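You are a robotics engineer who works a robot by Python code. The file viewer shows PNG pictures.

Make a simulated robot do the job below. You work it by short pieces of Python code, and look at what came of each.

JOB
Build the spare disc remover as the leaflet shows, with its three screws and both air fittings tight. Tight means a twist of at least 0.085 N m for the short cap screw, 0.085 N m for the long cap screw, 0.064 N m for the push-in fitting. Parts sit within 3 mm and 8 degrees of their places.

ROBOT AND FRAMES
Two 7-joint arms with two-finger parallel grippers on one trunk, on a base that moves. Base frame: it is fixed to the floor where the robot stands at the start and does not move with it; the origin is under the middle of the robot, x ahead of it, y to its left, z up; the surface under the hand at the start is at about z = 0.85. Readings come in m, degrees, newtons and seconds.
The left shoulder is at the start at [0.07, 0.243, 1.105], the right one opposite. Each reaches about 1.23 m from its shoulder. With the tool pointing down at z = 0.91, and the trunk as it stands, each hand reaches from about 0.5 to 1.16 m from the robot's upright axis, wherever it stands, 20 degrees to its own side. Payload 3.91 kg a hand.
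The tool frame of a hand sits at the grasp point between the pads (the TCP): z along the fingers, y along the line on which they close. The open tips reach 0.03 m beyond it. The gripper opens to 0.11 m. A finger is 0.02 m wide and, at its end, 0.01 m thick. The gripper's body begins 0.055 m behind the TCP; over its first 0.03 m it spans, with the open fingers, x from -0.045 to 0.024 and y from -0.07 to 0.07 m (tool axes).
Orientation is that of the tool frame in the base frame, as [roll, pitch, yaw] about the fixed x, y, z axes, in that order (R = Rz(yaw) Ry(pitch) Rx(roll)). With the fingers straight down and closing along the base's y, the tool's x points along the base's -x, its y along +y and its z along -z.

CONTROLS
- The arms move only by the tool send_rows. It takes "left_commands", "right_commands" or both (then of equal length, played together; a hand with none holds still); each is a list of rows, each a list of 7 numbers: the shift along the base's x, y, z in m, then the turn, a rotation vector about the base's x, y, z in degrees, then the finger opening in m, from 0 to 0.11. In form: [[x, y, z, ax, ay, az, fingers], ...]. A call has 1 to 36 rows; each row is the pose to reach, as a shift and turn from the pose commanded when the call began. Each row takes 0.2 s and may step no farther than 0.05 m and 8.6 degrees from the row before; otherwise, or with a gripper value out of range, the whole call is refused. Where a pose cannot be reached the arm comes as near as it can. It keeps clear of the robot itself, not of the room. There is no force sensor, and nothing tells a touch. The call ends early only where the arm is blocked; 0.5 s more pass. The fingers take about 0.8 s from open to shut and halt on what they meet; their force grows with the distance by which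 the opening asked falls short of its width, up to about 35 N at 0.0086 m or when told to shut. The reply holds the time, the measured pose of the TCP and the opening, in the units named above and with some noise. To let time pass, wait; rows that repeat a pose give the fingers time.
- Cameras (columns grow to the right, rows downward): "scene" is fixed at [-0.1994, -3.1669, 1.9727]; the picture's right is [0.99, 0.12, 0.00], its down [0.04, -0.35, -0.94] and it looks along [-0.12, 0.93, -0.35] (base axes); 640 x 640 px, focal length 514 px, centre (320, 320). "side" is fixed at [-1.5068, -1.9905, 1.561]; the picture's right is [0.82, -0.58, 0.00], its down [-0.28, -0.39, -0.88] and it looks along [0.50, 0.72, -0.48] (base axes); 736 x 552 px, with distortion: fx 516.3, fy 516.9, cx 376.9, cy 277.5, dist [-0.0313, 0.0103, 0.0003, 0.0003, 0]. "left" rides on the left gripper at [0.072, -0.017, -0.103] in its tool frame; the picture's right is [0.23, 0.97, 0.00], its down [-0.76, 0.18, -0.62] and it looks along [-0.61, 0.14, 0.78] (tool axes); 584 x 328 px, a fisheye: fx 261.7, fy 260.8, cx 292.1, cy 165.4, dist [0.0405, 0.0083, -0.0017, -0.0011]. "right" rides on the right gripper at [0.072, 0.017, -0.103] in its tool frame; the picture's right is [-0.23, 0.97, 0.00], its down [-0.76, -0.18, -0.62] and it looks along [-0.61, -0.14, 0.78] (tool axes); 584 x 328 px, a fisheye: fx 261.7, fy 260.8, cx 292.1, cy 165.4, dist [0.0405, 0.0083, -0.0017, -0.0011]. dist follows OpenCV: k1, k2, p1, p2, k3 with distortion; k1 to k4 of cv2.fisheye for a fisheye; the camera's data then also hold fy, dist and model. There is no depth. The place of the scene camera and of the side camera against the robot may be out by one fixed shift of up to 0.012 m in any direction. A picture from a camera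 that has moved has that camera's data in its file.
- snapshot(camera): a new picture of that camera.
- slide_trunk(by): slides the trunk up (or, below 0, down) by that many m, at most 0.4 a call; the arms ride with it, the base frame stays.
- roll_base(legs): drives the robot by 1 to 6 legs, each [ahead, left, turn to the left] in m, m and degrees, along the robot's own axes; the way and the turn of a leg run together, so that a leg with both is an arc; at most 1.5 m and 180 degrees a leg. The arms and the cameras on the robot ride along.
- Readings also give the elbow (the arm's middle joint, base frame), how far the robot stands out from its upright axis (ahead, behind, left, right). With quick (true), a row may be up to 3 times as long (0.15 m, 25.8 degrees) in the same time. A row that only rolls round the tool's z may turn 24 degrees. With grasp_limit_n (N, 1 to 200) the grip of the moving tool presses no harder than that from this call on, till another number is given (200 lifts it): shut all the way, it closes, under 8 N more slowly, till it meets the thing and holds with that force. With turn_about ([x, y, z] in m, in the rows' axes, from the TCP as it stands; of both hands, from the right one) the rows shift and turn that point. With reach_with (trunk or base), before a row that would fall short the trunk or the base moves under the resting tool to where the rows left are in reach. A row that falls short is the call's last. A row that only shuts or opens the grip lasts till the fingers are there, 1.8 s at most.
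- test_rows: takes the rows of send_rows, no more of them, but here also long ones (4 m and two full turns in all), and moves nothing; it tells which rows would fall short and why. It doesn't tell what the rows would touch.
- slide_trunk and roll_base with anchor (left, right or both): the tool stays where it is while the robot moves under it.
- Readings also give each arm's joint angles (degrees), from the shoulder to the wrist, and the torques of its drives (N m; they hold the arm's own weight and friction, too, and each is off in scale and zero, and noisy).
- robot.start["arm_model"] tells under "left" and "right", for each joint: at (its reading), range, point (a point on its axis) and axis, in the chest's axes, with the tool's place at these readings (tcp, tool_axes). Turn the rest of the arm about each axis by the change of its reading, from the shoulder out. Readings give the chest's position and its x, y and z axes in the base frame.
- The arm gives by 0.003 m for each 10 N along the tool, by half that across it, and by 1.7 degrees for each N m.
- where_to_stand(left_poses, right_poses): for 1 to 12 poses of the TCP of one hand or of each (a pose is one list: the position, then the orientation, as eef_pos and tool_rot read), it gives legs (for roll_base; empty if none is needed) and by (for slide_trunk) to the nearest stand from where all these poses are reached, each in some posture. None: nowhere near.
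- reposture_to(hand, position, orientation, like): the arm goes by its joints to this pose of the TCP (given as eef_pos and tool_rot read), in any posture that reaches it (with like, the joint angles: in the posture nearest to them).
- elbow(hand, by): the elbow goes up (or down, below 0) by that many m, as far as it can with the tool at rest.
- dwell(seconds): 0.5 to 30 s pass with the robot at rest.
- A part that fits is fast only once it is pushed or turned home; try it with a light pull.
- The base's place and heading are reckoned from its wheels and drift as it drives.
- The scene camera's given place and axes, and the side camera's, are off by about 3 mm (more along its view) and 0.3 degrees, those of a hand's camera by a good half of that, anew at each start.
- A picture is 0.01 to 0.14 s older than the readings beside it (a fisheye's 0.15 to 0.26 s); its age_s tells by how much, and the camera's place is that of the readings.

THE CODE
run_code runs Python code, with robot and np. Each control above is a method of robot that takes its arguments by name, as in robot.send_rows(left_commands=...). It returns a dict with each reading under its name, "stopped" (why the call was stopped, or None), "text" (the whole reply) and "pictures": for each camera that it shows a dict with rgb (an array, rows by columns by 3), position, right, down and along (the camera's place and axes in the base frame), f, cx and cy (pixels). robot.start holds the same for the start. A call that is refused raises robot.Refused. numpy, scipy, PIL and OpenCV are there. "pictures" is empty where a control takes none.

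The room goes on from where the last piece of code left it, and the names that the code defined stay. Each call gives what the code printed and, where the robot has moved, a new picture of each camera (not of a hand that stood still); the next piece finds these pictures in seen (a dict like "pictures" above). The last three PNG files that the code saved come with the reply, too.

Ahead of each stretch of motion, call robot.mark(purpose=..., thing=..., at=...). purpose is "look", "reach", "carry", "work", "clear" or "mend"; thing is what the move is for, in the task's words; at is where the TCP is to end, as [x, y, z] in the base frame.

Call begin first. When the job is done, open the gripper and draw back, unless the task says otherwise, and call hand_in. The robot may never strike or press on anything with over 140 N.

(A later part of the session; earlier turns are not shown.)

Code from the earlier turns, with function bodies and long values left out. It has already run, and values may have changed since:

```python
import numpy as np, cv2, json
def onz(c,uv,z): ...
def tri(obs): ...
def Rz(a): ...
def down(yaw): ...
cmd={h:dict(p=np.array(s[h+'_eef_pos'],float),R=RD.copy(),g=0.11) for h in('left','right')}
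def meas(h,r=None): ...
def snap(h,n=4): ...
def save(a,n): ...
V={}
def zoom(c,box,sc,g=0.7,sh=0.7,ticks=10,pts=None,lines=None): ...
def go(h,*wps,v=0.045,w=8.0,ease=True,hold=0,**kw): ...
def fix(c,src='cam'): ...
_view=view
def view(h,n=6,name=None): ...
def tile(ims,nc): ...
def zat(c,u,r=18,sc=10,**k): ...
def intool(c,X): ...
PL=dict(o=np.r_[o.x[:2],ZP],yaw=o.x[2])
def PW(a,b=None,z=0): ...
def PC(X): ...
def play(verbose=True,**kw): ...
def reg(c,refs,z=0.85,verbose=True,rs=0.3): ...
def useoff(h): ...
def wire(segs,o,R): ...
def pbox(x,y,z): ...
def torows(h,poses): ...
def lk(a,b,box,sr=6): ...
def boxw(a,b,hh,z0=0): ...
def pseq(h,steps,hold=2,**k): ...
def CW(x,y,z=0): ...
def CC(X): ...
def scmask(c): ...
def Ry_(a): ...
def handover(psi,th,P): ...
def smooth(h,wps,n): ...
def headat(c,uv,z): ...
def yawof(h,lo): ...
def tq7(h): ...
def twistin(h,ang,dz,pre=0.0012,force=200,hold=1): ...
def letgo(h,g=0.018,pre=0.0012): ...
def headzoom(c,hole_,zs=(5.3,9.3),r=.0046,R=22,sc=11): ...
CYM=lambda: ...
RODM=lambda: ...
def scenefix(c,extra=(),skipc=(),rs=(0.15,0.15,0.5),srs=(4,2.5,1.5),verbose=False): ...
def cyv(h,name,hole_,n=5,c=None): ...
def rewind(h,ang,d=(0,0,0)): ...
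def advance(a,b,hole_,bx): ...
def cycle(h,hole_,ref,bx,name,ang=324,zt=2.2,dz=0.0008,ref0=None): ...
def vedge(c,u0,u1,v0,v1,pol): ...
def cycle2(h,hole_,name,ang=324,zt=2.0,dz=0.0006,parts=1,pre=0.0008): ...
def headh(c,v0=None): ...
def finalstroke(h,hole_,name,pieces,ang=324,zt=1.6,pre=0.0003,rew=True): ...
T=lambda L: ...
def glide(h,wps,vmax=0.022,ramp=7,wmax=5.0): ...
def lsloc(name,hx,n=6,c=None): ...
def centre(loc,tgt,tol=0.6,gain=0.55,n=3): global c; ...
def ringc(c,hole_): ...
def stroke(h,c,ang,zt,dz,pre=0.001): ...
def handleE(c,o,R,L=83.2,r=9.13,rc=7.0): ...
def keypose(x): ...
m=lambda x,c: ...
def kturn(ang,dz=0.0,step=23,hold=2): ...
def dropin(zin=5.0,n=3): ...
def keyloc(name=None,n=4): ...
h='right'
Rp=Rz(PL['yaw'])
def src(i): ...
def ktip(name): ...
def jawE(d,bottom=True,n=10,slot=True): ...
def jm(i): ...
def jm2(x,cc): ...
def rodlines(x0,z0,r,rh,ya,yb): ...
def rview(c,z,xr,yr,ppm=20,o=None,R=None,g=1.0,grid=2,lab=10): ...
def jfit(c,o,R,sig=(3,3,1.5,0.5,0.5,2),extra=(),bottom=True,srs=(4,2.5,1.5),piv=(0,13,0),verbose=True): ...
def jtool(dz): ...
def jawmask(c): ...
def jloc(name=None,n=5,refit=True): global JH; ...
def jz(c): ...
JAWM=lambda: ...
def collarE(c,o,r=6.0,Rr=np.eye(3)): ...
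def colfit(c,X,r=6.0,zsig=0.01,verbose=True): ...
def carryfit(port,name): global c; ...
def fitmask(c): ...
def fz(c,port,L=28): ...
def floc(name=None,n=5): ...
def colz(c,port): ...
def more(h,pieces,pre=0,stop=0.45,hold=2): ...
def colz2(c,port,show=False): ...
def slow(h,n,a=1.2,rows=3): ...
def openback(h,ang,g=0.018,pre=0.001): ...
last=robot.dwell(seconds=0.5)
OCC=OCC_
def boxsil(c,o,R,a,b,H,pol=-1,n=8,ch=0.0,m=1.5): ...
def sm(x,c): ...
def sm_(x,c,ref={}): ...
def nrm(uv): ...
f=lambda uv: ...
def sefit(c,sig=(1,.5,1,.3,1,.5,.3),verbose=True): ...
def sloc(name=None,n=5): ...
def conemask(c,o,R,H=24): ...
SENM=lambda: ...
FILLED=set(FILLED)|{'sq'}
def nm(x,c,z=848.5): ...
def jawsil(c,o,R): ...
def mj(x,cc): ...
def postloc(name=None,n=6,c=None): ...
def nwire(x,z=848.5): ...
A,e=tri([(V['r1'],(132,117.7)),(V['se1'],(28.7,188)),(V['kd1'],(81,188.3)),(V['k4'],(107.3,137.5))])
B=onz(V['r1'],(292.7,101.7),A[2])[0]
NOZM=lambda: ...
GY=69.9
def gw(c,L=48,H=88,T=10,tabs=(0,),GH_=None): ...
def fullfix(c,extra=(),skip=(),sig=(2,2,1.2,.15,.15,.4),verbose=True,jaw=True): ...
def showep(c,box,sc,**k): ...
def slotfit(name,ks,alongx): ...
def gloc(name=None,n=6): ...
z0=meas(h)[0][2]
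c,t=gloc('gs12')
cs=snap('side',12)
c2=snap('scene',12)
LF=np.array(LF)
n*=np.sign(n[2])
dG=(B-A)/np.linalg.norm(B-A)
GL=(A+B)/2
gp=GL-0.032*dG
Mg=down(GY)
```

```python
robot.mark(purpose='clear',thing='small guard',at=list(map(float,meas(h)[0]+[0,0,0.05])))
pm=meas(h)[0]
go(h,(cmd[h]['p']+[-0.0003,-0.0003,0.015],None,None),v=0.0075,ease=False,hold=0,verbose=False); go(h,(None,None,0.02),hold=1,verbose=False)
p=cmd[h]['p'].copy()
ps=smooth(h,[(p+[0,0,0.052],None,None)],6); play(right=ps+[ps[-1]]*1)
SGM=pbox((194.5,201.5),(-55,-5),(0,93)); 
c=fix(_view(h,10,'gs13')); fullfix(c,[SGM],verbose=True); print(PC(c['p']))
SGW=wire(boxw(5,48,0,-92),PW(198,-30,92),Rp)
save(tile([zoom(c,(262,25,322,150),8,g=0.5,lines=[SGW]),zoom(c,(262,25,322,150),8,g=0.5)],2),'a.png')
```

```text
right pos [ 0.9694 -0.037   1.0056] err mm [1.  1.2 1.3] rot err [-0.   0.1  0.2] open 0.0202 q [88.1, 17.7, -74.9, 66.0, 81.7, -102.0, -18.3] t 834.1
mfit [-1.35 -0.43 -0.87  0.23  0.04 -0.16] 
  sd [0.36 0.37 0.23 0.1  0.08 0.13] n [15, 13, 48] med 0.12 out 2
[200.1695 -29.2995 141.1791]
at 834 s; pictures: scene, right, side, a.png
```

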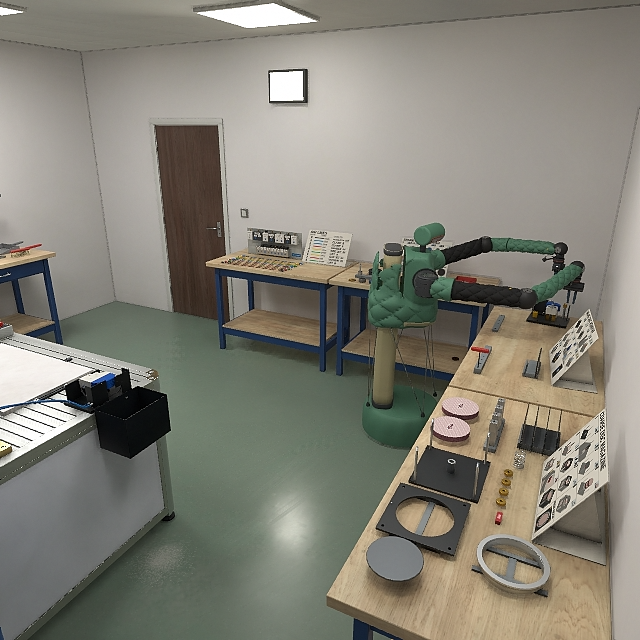

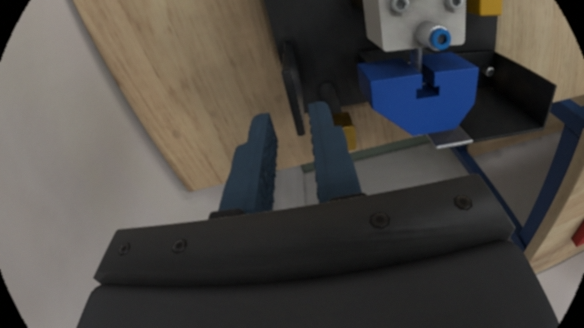

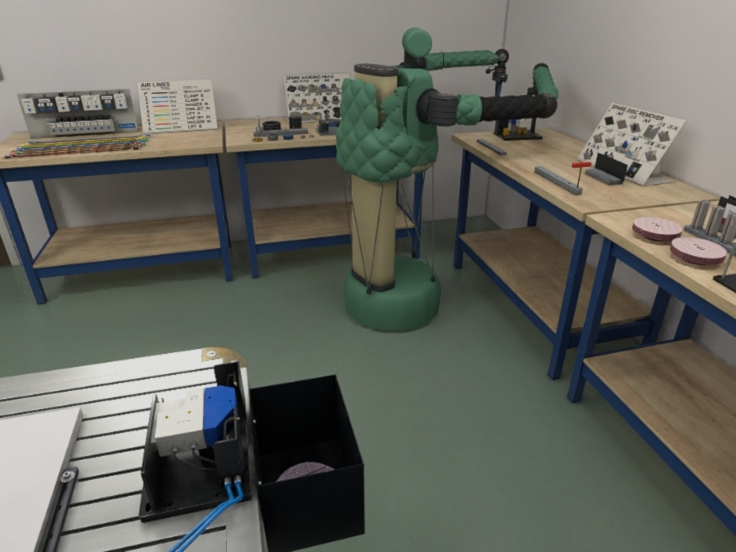

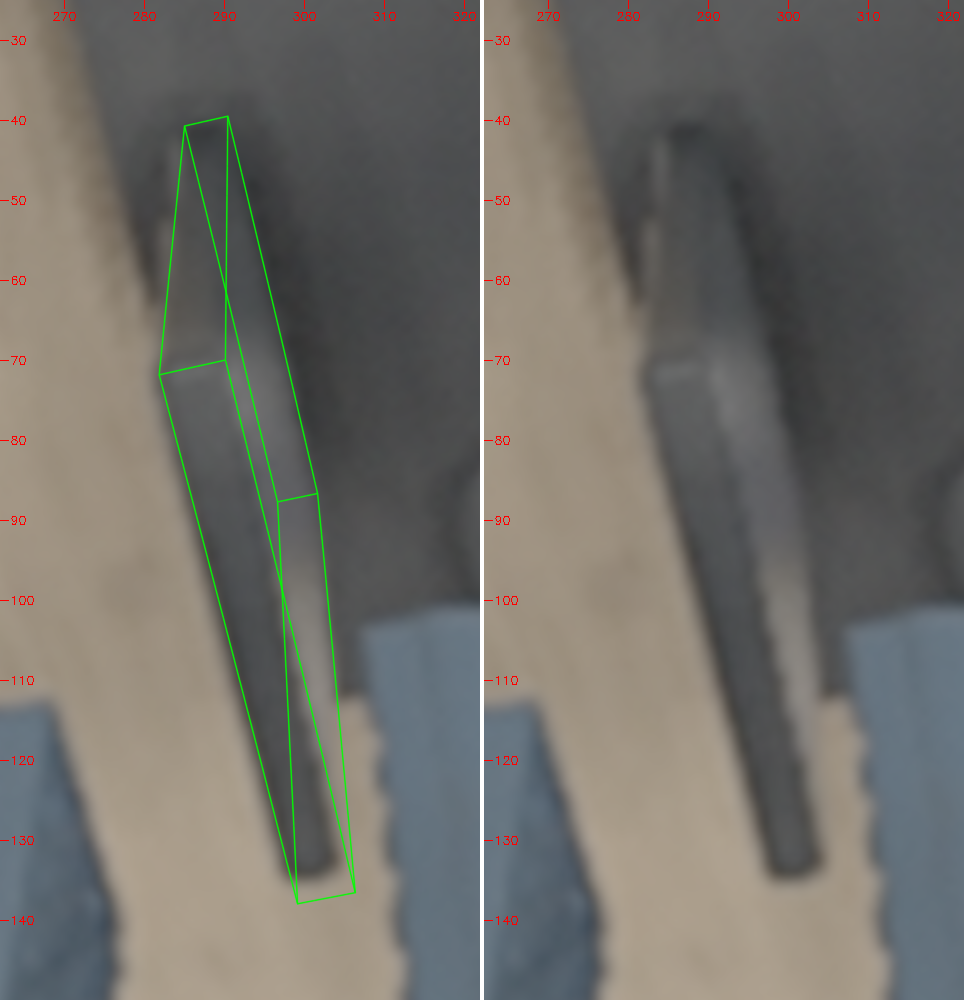

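```python
OCC.append(SGM); FILLED.add('slotC')
hov=gp+[0,0,0.046]
useoff(h); p=cmd[h]['p'].copy(); print(p)
robot.mark(purpose='reach',thing='large guard',at=list(map(float,gp)))
ps=glide(h,[(p+[-0.02,-0.03,0.02],None,None),((0.70,-0.36,1.05),down(68),0.026),((0.60,-0.60,1.025),down(GY),None),(hov+[0.002,0.04,0.016],None,None),(hov,None,None)],0.046,4,wmax=8)
print([np.round(PC(q[0])).tolist() for q in ps[:8]])
r=robot.test_rows(right_commands=torows(h,ps)); print(r['text'][:300],len(ps))
if 'every row' in r['text']:
    play(right=ps+[ps[-1]]*2)
    c=view('right',10,'gl1'); reg(c,[V['gs1'],V['gs2'],V['gs4'],V['k1']],0.85)
    LW=wire(boxw(198,5,0,-76),GL,Rz(GY))
    save(tile([zoom(c,(230,0,340,210),5,g=0.5,lines=[LW]),zoom(c,(230,0,340,210),5,g=0.5)],2),'a.png')
```

```text
[ 0.9684 -0.0382  1.0043]
[[200.0, -31.0, 141.0], [198.0, -43.0, 148.0], [192.0, -70.0, 159.0], [181.0, -111.0, 164.0], [169.0, -154.0, 167.0], [157.0, -198.0, 170.0], [145.0, -241.0, 173.0], [133.0, -284.0, 176.0]]
every row is in reach 24
right pos [ 0.584  -0.8043  0.9862] err mm [-0.2  0.2  0.8] rot err [-0.   0.2 -0.1] open 0.0254 q [75.8, 93.1, -69.6, 95.3, 91.2, -95.8, -67.3] t 840.0
cam-tool [ 0.5862 -0.805   0.985 ] vs reading mm [ 2.2 -0.7 -1.2] vs cmd [ 2.  -0.5 -0.3] rot [ 0.03  0.14 -0.18]
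reg [-2.69  1.45  0.37 -0.07 -0.2   0.07] sd [0.12 0.12 0.17] n 242 rms 0.66 tool [ 0.5838 -0.8036  0.9855] true-raw [ 360.1 -657.5 1059.9]
at 840 s; pictures: scene, right, side, a.png
```

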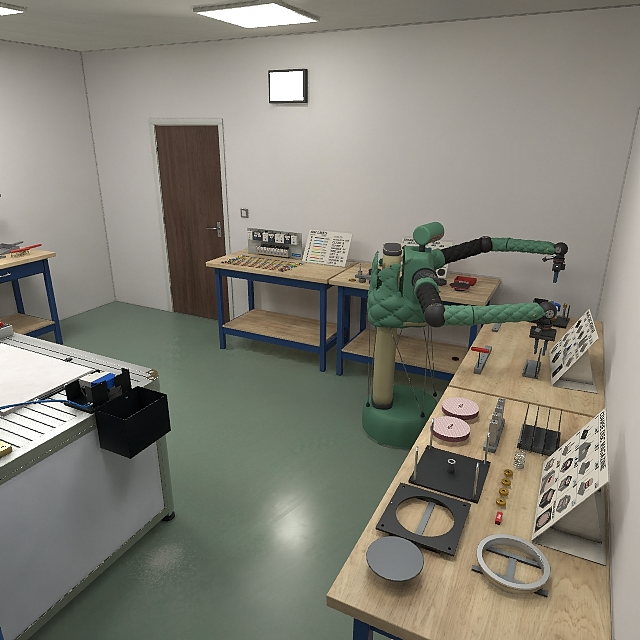

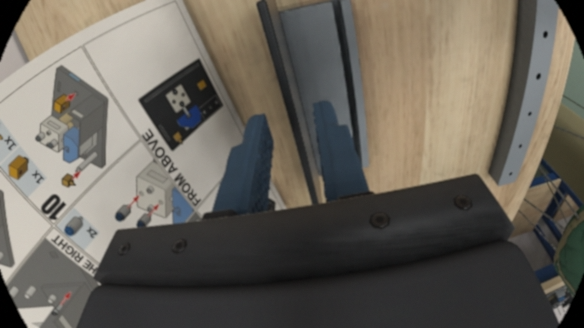

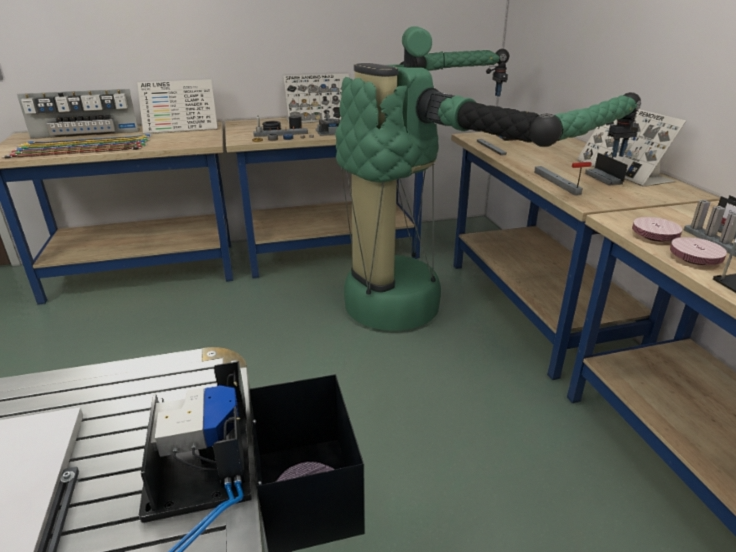

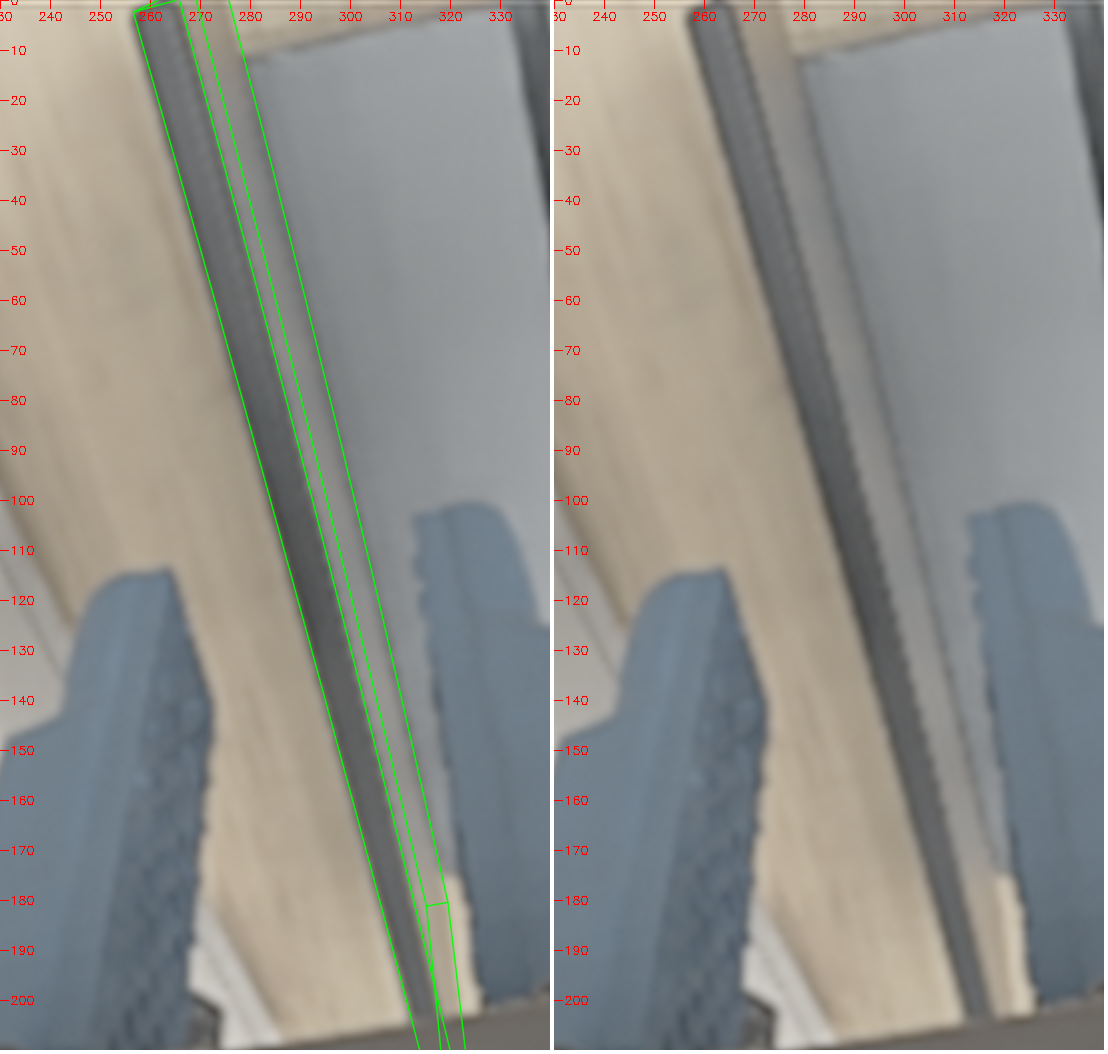

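```python
Q=onz(c,[(258.3,10),(267.4,10),(270.3,50),(279.2,50),(297.8,150),(304.6,150),(311.6,200),(317.0,200)],0.9394)
print(np.round([intool(c,q)*1e3 for q in Q],1).tolist())
g=gp+[0,0,-0.002]+(cmd[h]['p']-c['p'])*[0.5,0.5,0]
ps=smooth(h,[(g+[0,0,0.03],None,0.02),(g,None,0.016)],7); play(right=ps+[ps[-1]]*2)
c=view('right',8,'gl2'); reg(c,[V['gl1'],V['gs2']],0.85); e=intool(c,gp); print('top in tool',e*1e3, 'yaw',np.degrees(np.arctan2(*(-c['M'][1::-1,0]))))
save(tile([zoom(c,(225,0,335,210),5,g=0.5,lines=[LW]),zoom(c,(225,0,335,210),5,g=0.5)],2),'a.png')
```

```text
[[63.4, -3.5, 46.1], [62.1, 1.2, 46.1], [40.0, -3.1, 46.1], [38.8, 1.7, 46.1], [-30.6, -3.0, 46.1], [-31.6, 1.6, 46.1], [-81.4, -2.6, 46.0], [-82.5, 1.6, 46.0]]
right pos [ 0.5838 -0.8048  0.9384] err mm [-0.6  0.1  1. ] rot err [-0.2  0.2 -0.2] open 0.0162 q [72.5, 93.7, -71.7, 96.0, 90.8, -90.3, -67.2] t 841.9
cam-tool [ 0.5849 -0.8053  0.9371] vs reading mm [ 1.1 -0.5 -1.3] vs cmd [ 0.5 -0.5 -0.3] rot [-0.21 -0.03 -0.2 ]
reg [-2.12  3.48  0.42 -0.12  0.01  0.18] sd [0.13 0.13 0.15] n 113 rms 0.56 tool [ 0.5826 -0.802   0.9374] true-raw [ 358.7 -655.4 1059.8]
top in tool [ 1.8056 -2.4251 -1.9497] yaw 69.87736144516748
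at 842 s; pictures: scene, right, side, a.png
```

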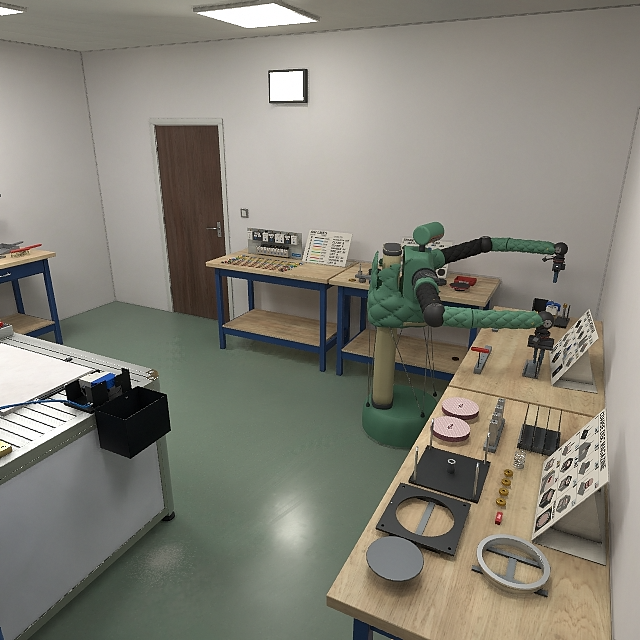

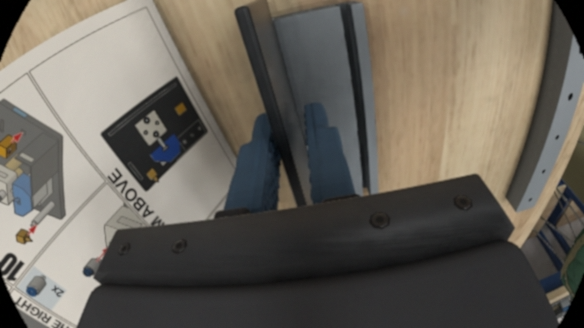

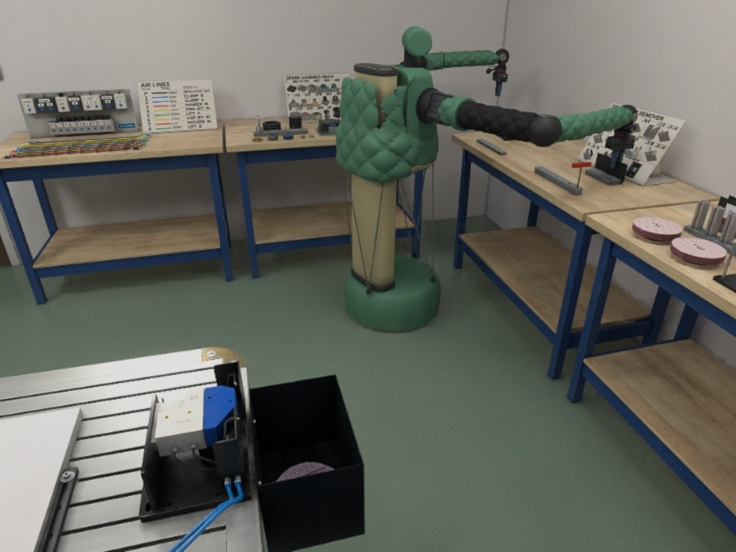

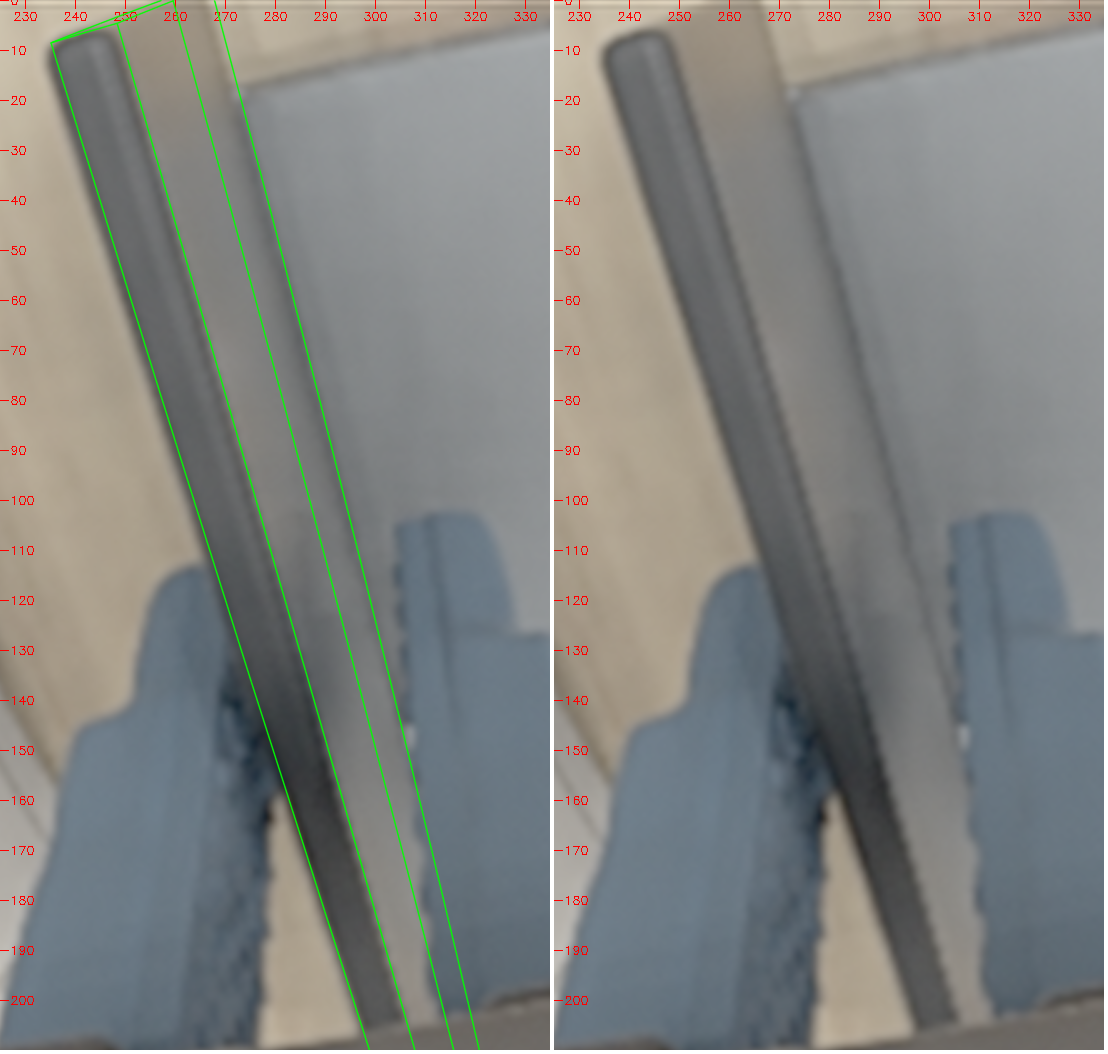

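```python
go(h,(cmd[h]['p']+c['M']@np.array([0.004,-0.0021,0]),None,0.013),v=0.003,ease=False,hold=2,verbose=False)
c=view('right',6,'gl2b'); reg(c,[V['gl1'],V['gl2']],0.85); e=intool(c,gp); print('top in tool',e*1e3)
if abs(e[1]-0.00045)>0.0009:
    go(h,(cmd[h]['p']+c['M']@np.array([0,(e[1]-0.00045)*0.6,0]),None,None),ease=False,hold=0,verbose=False)
go(h,(None,None,0.0),hold=2,grasp_limit_n=200)
c=view('right',12,'gl3'); reg(c,[V['gl1'],V['gl2']],0.85); print('top in tool',intool(c,gp)*1e3,'tq',last['right_joint torques'])
save(tile([zoom(c,(225,0,335,210),5,g=0.5,lines=[LW]),zoom(c,(225,0,335,210),5,g=0.5)],2),'a.png')
```

```text
cam-tool [ 0.5843 -0.809   0.9363] vs reading mm [ 1.   1.5 -1.1] vs cmd [-0.7  0.3 -1.1] rot [-0.04  0.17 -0.17]
reg [-1.85  1.68 -0.09 -0.12 -0.2   0.02] sd [0.12 0.13 0.11] n 129 rms 0.76 tool [ 0.5828 -0.8075  0.9363] true-raw [ 358.3 -656.5 1058.7]
top in tool [-3.3734 -0.3041 -3.1091]
right pos [ 0.5838 -0.8109  0.9374] err mm [-1.2 -1.5  0. ] rot err [-0.   0.2 -0.1] open 0.0058 q [72.3, 93.6, -71.7, 95.2, 90.9, -90.2, -68.1] t 844.0
cam-tool [ 0.5842 -0.8105  0.937 ] vs reading mm [ 0.4  0.4 -0.4] vs cmd [-0.8 -1.1 -0.4] rot [-0.01  0.01 -0.03]
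reg [-1.14  3.04 -0.65 -0.16 -0.12  0.05] sd [0.12 0.13 0.12] n 129 rms 0.75 tool [ 0.5832 -0.8077  0.9362] true-raw [ 358.7 -656.6 1058.7]
top in tool [-3.3324  0.1689 -3.1227] tq [18.31, 14.51, 16.94, 0.34, 0.96, -0.19, 0.03]
at 844 s; pictures: scene, right, side, a.png
```

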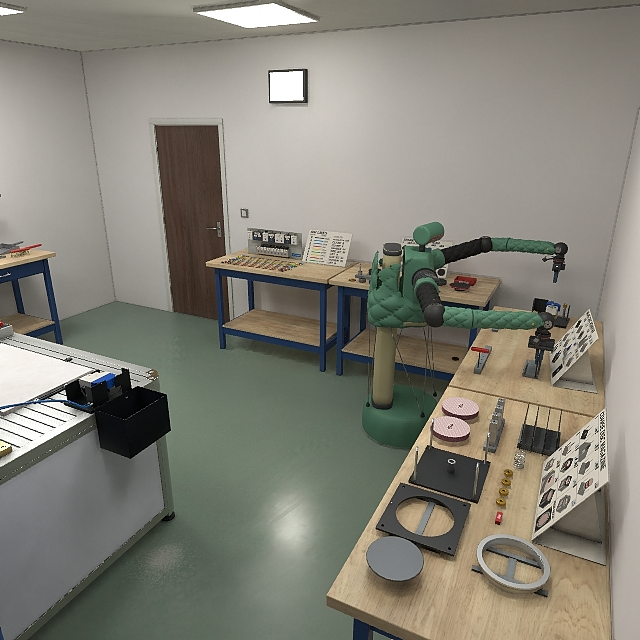

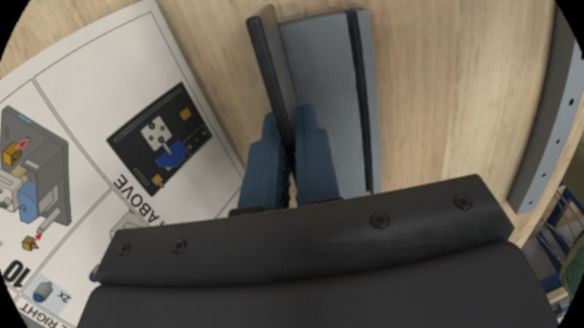

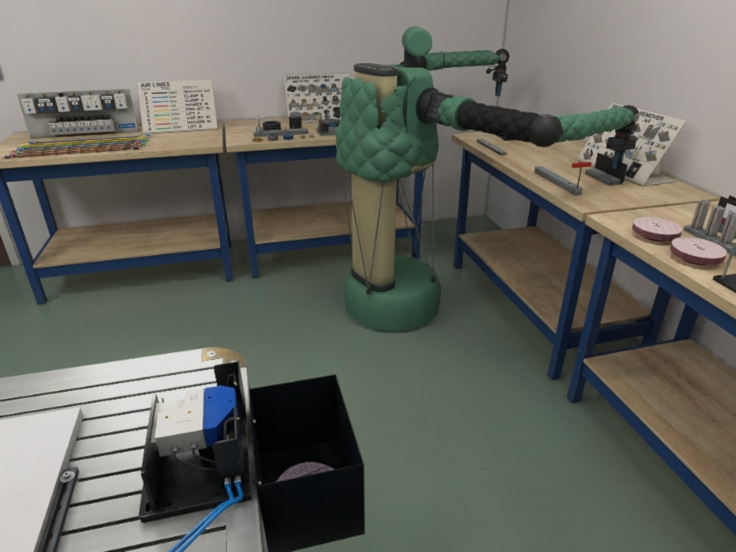

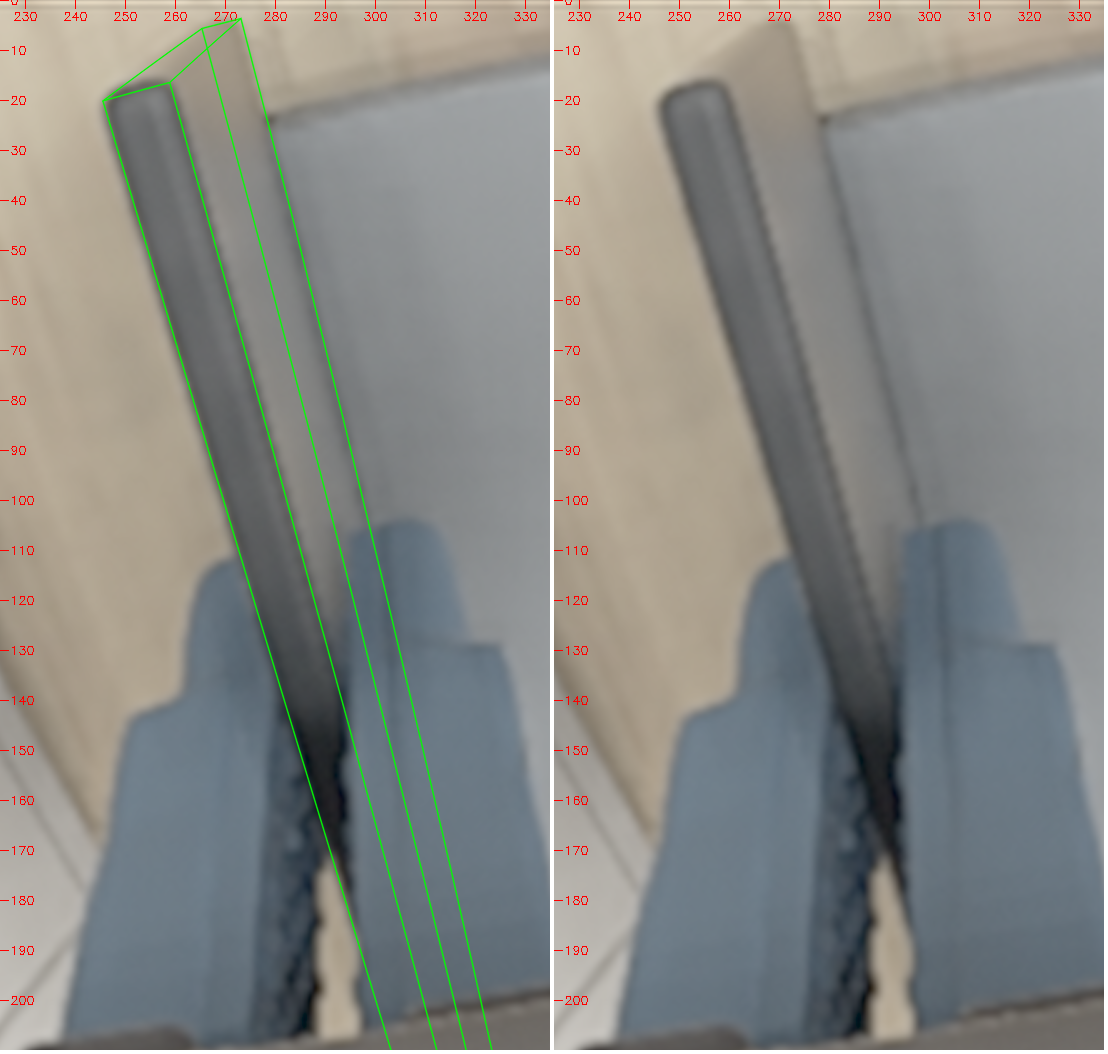

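```python
robot.mark(purpose='carry',thing='large guard',at=list(map(float,PW(61,-129,73))))
p=cmd[h]['p'].copy()+[-0.0005,-0.0006,0]
ps=glide(h,[(p+[0,0,0.028],None,None),(p+[-0.012,0.03,0.055],None,None)],0.011,4); print(len(ps)); play(right=ps+[ps[-1]]*2)
c=view('right',16,'gl4'); reg(c,[V['gl1'],V['gl2'],V['gs1']],0.85); print(last['right_joint torques'])
print(lk(V['gl3'],c,(242,12,262,32)))
save(tile([zoom(c,(235,0,315,125),8,g=0.7),zoom(V['gl3'],(235,0,315,125),8,g=0.7)],2),'a.png')
cs=snap('side',16); c2=snap('scene',16); save(tile([zat(cs,c['p']-[-0.012,-0.035,0.04],30,12),zat(c2,c['p']-[0,0,0.05],30,12)],2),'b.png')
```

```text
11
right pos [ 0.5725 -0.7808  0.9922] err mm [ 0.  -0.8 -0.2] rot err [-0.2  0.2 -0.2] open 0.0058 q [74.2, 94.4, -67.5, 99.4, 91.9, -96.1, -64.5] t 846.7
cam-tool [ 0.5732 -0.779   0.993 ] vs reading mm [0.7 1.8 0.8] vs cmd [0.7 0.9 0.6] rot [-0.1   0.14 -0.19]
reg [-0.97  1.52 -0.33 -0.18 -0.14  0.16] sd [0.11 0.1  0.13] n 217 rms 0.67 tool [ 0.5723 -0.7777  0.9926] true-raw [ 360.3 -656.1 1060. ]
[17.42, 13.78, 19.54, -0.23, 0.51, -0.11, -0.1]
(array([0.3573, 0.496 ]), np.float32(0.7764881))
at 847 s; pictures: scene, right, side, a.png, b.png
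```

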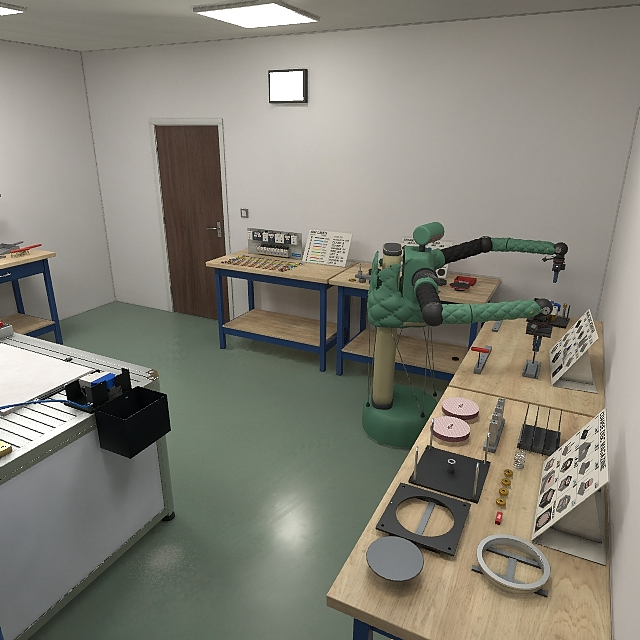

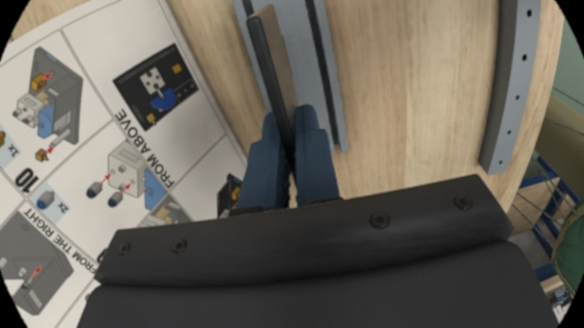

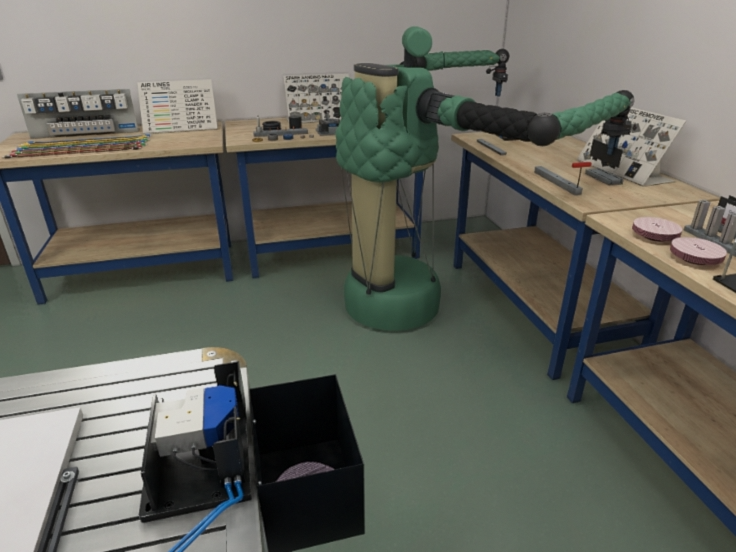

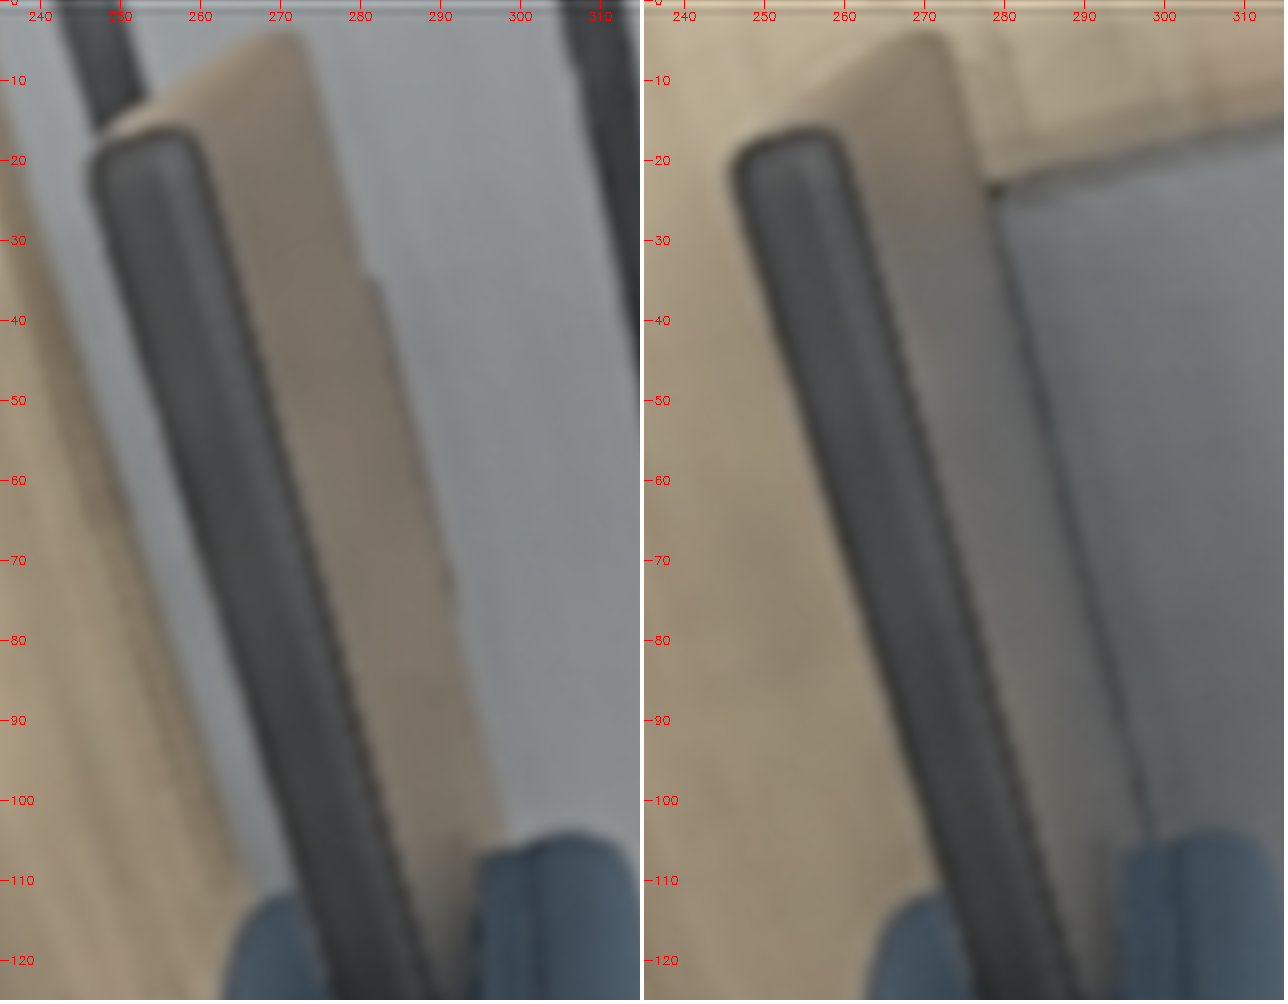

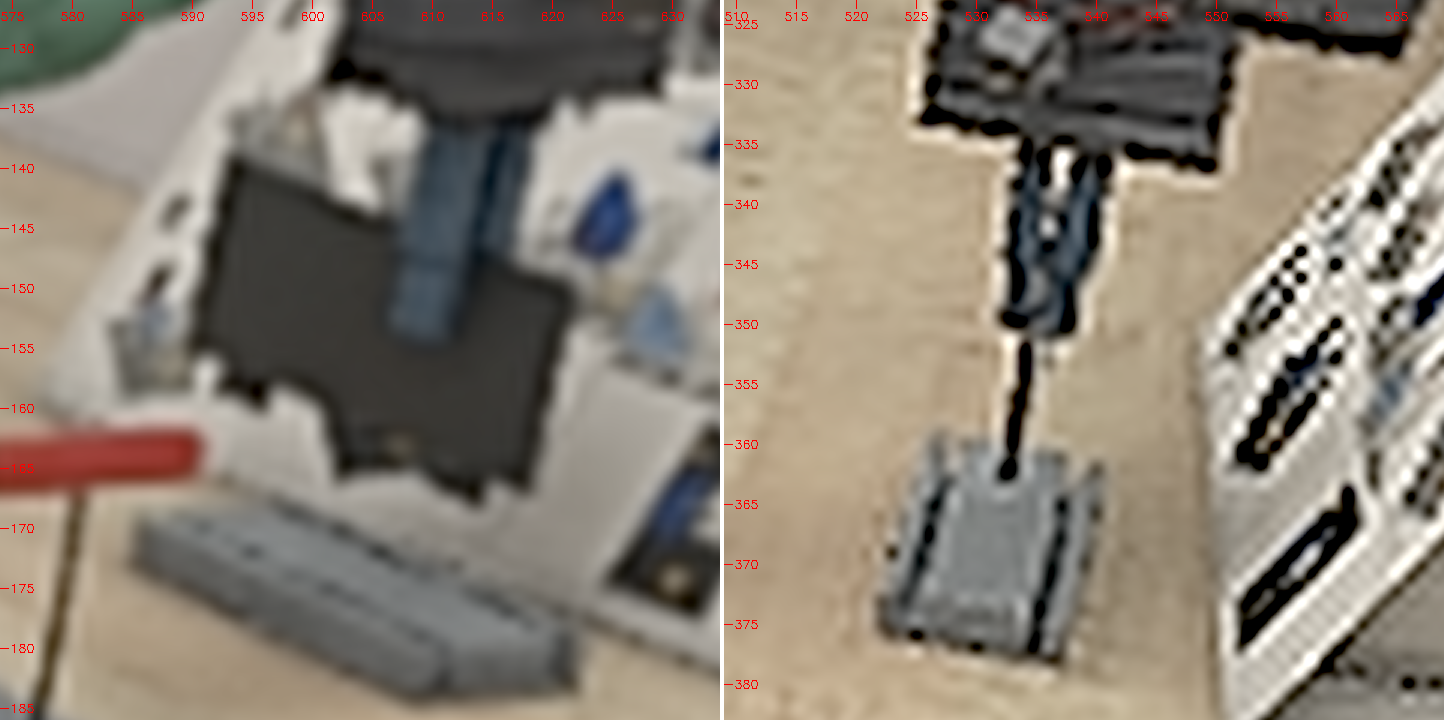

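```python
from scipy.optimize import least_squares
from scipy.ndimage import map_coordinates
def edge_u(c,v,u0,hw=3,ch=None,sgn=0):
    im=np.asarray(c['rgb'],np.float32); im=im.mean(2) if ch is None else im@np.array(ch,np.float32)
    us=np.arange(u0-hw-1,u0+hw+1.01,0.1); pr=map_coordinates(im,[np.full_like(us,v),us],order=3); g=np.gradient(pr)
    g=np.abs(g) if sgn==0 else g*sgn; k=10+np.argmax(g[10:-10]); w=np.clip(g[k-10:k+11]-0.4*g[k],0,None); return (us[k-10:k+11]@w)/w.sum(),g[k]*10
def edge_v(c,u,v0,hw=3,ch=None,sgn=0):
    im=np.asarray(c['rgb'],np.float32); im=im.mean(2) if ch is None else im@np.array(ch,np.float32)
    vs=np.arange(v0-hw-1,v0+hw+1.01,0.1); pr=map_coordinates(im,[vs,np.full_like(vs,u)],order=3,mode='nearest'); g=np.gradient(pr)
    g=np.abs(g) if sgn==0 else g*sgn; k=10+np.argmax(g[10:-10]); w=np.clip(g[k-10:k+11]-0.4*g[k],0,None); return (vs[k-10:k+11]@w)/w.sum(),g[k]*10
def ray_t(c,u):
    P=onz(c,[u],c['position'][2]-0.1)[0]; o=intool(c,c['position']); d=intool(c,P)-o; return o*1e3,d/d[2]
def atz(c,u,z): o,d=ray_t(c,u); return o+d*(z-o[2])
c=V['gl4']
print('bottom edge (z=73)')
for v in range(10,104,3):
    u,g=edge_u(c,v,274.5+(v-10)*0.26,2.5,sgn=1); print(v,round(u,2),round(g,1),np.round(atz(c,(u,v),73)[:2],2),np.round(atz(c,(u,v),81)[:2],2))
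print('outer top edge')
for v in range(25,110,8):
    u,g=edge_u(c,v,247.3+(v-25)*0.29,2.5,sgn=-1); u2,g2=edge_u(c,v,261.3+(v-25)*0.255,2.5,ch=(1,0,0),sgn=1); print(v,round(u,2),round(g,1),np.round(atz(c,(u,v),-3.1)[:2],2),np.round(atz(c,(u2,v),-3.1)[:2],2))
for k in('gl3','gl4'):
    cc=V[k]; print(k)
    for u in(251,253,255,257): v,g=edge_v(cc,u,17.5-(u-251)*.25,2,sgn=-1); print('  top end',u,round(v,2),np.round(atz(cc,(u,v),-3.1)[:2],2))
    for u in(256,259,262,265,268,270,271): v,g=edge_v(cc,u,max(4,12-(u-256)*.72),2,sgn=-1); o,d=ray_t(cc,(u,v)); print('  end edge',u,round(v,2),round(g,1),np.round(o+d*((-2.1-o[1])/d[1]),2),np.round(atz(cc,(u,v),73),2))
```

```text
bottom edge (z=73)
10 274.63 12.2 [59.3   2.79] [58.76  2.18]
13 275.39 12.3 [57.31  2.78] [56.67  2.16]
16 276.16 12.4 [55.31  2.77] [54.58  2.15]
19 277.08 13.9 [53.28  2.85] [52.46  2.23]
22 277.77 13.3 [51.27  2.79] [50.36  2.18]
25 278.5 12.3 [49.26  2.76] [48.25  2.14]
28 279.29 12.5 [47.22  2.76] [46.12  2.15]
31 280.15 13.9 [45.16  2.82] [43.97  2.21]
34 280.86 8.2 [43.12  2.78] [41.83  2.16]
37 283.08 14.1 [40.83  3.68] [39.44  3.11]
40 283.78 14.1 [38.77  3.64] [37.28  3.06]
43 284.65 13.3 [36.66  3.71] [35.08  3.13]
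46 285.26 13.4 [34.59  3.61] [32.91  3.03]
49 286.07 12.4 [32.47  3.64] [30.69  3.07]
52 286.81 13.3 [30.35  3.63] [28.47  3.05]
55 287.65 12.5 [28.19  3.69] [26.22  3.11]
58 288.35 12.5 [26.05  3.65] [23.98  3.07]
61 289.12 12.3 [23.88  3.66] [21.7   3.08]
64 289.79 11.6 [21.7   3.61] [19.43  3.03]
67 290.5 11.7 [19.51  3.58] [17.13  3.  ]
70 291.45 10.3 [17.26  3.72] [14.78  3.14]
73 291.96 12.3 [15.06  3.56] [12.48  2.98]
76 292.38 7.8 [12.85  3.34] [10.17  2.75]
79 292.34 7.2 [10.7   2.81] [7.92 2.2 ]
82 293.08 6.8 [8.4  2.81] [5.52 2.19]
85 293.64 7.4 [6.11 2.69] [3.12 2.06]
88 294.21 7.0 [3.8  2.57] [0.71 1.94]
91 295.15 7.2 [1.41 2.7 ] [-1.8   2.07]
94 295.93 6.4 [-0.98  2.72] [-4.3  2.1]
97 296.54 5.6 [-3.38  2.64] [-6.8   2.01]
100 297.6 6.8 [-5.87  2.86] [-9.4   2.25]
103 298.34 8.0 [-8.33  2.87] [-11.98   2.25]
outer top edge
25 246.1 28.0 [61.87 -2.62] [60.29  3.03]
33 248.52 28.1 [58.75 -2.62] [57.2   3.04]
41 251.01 29.1 [55.59 -2.6 ] [54.08  3.02]
49 253.54 25.5 [52.38 -2.56] [50.9   3.04]
57 255.82 27.9 [49.15 -2.62] [47.68  3.01]
65 258.19 28.5 [45.85 -2.64] [44.39  3.03]
73 260.64 22.5 [42.48 -2.64] [41.04  3.04]
81 263.2 25.4 [39.02 -2.59] [37.62  3.02]
89 265.64 27.3 [35.5  -2.59] [34.12  2.95]
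97 267.82 25.9 [31.91 -2.69] [30.53  2.94]
105 270.41 22.9 [28.18 -2.64] [26.84  2.87]
gl3
  top end 251 16.57 [64.37 -0.04]
  top end 253 15.88 [64.42  0.72]
  top end 255 15.57 [64.33  1.44]
  top end 257 15.51 [64.16  2.13]
  end edge 256 10.87 10.0 [64.24 -2.1  27.34] [61.78 -8.61 73.  ]
  end edge 259 9.12 10.8 [64.07 -2.1  39.32] [62.36 -6.49 73.  ]
  end edge 262 7.05 10.9 [64.02 -2.1  54.07] [63.15 -4.34 73.  ]
  end edge 265 4.66 14.8 [64.15 -2.1  72.67] [64.14 -2.14 73.  ]
  end edge 268 3.83 17.5 [63.36 -2.1  93.12] [64.17 -0.2  73.  ]
  end edge 270 3.59 25.2 [ 62.52  -2.1  108.94] [64.    1.03 73.  ]
  end edge 271 3.66 24.6 [ 61.92  -2.1  117.38] [63.8   1.62 73.  ]
gl4
  top end 251 16.83 [64.28 -0.07]
  top end 253 16.0 [64.38  0.71]
  top end 255 15.51 [64.36  1.44]
  top end 257 15.46 [64.18  2.13]
  end edge 256 14.52 9.3 [62.78 -2.1  24.13] [59.5  -9.25 73.  ]
  end edge 259 9.86 5.1 [63.74 -2.1  38.54] [61.9  -6.62 73.  ]
  end edge 262 8.61 6.0 [63.26 -2.1  52.12] [62.18 -4.6  73.  ]
  end edge 265 5.23 6.3 [63.84 -2.1  71.78] [63.79 -2.23 73.  ]
  end edge 268 4.05 9.5 [63.23 -2.1  92.7 ] [64.03 -0.24 73.  ]
  end edge 270 3.63 14.0 [ 62.49  -2.1  108.84] [63.98  1.03 73.  ]
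  end edge 271 3.64 14.3 [ 61.94  -2.1  117.44] [63.82  1.63 73.  ]
at 847 s; pictures: none, as the robot has not moved
```

```python
TA=np.array([0.0259,0.00022,0.0847]); TBf=np.array([-0.0981,0.00005,0.0847])
M=down(PL['yaw']); tp=PW(34,-129.5,10)-M@TA; print(tp)
useoff(h); p=cmd[h]['p'].copy(); print(p)
robot.mark(purpose='carry',thing='large guard',at=list(map(float,tp-[0,0,0.022])))
ps=glide(h,[((0.595,-0.58,1.005),down(62),None),(tp+Rp@[-0.01,-0.12,0.028],down(PL['yaw']+4),None),(tp+Rp@[0,-0.03,0.016],M,None),(tp+Rp@[0,-0.003,0.008],None,None),(tp,None,None)],0.022,6,wmax=4.5)
print(len(ps))
cor=np.array([(0.064,0,0.085),(-0.136,0,0.085),(-0.136,0,0)])
for q in ps[::3]:
    W_=q[0]+cor@q[1].T; print(np.round(PC(W_[0])),np.round(PC(W_[1])),'leaf',np.round((W_[1:]-LF[0])@n,3),np.round(W_[1],2))
r=robot.test_rows(right_commands=torows(h,ps[::2])); print(r['text'][:300])
```

```text
[ 0.7993 -0.0707  0.9587]
[ 0.5725 -0.78    0.9924]
41
[ 157. -932.   43.] [ 140. -733.   43.] leaf [0.06  0.104] [ 0.62 -0.65  0.91]
[ 148. -909.   45.] [ 135. -709.   45.] leaf [0.062 0.105] [ 0.62 -0.63  0.91]
[ 126. -850.   49.] [ 121. -650.   49.] leaf [0.066 0.109] [ 0.64 -0.57  0.91]
[ 102. -789.   53.] [ 107. -589.   53.] leaf [0.07  0.114] [ 0.65 -0.51  0.92]
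[  80. -726.   55.] [ 101. -527.   55.] leaf [0.066 0.109] [ 0.67 -0.45  0.92]
[  60. -658.   53.] [ 125. -469.   53.] leaf [0.036 0.079] [ 0.72 -0.41  0.92]
[  42. -587.   50.] [ 146. -416.   50.] leaf [0.008 0.051] [ 0.76 -0.37  0.91]
[  25. -514.   47.] [ 163. -370.   47.] leaf [-0.016  0.027] [ 0.79 -0.33  0.91]
[  10. -439.   44.] [ 177. -328.   44.] leaf [-0.036  0.008] [ 0.82 -0.3   0.91]
[  -2. -361.   41.] [ 185. -289.   41.] leaf [-0.05  -0.007] [ 0.85 -0.27  0.91]
[ -11. -283.   39.] [ 186. -253.   39.] leaf [-0.059 -0.016] [ 0.86 -0.24  0.9 ]
[ -10. -212.   32.] [ 190. -204.   32.] leaf [-0.073 -0.03 ] [ 0.89 -0.19  0.9 ]
[  -4. -149.   22.] [ 196. -149.   22.] leaf [-0.092 -0.049] [ 0.91 -0.15  0.89]
[  -4. -130.   10.] [ 196. -130.   10.] leaf [-0.101 -0.058] [ 0.92 -0.13  0.87]
every row is in reach
at 847 s; pictures: scene, side
```

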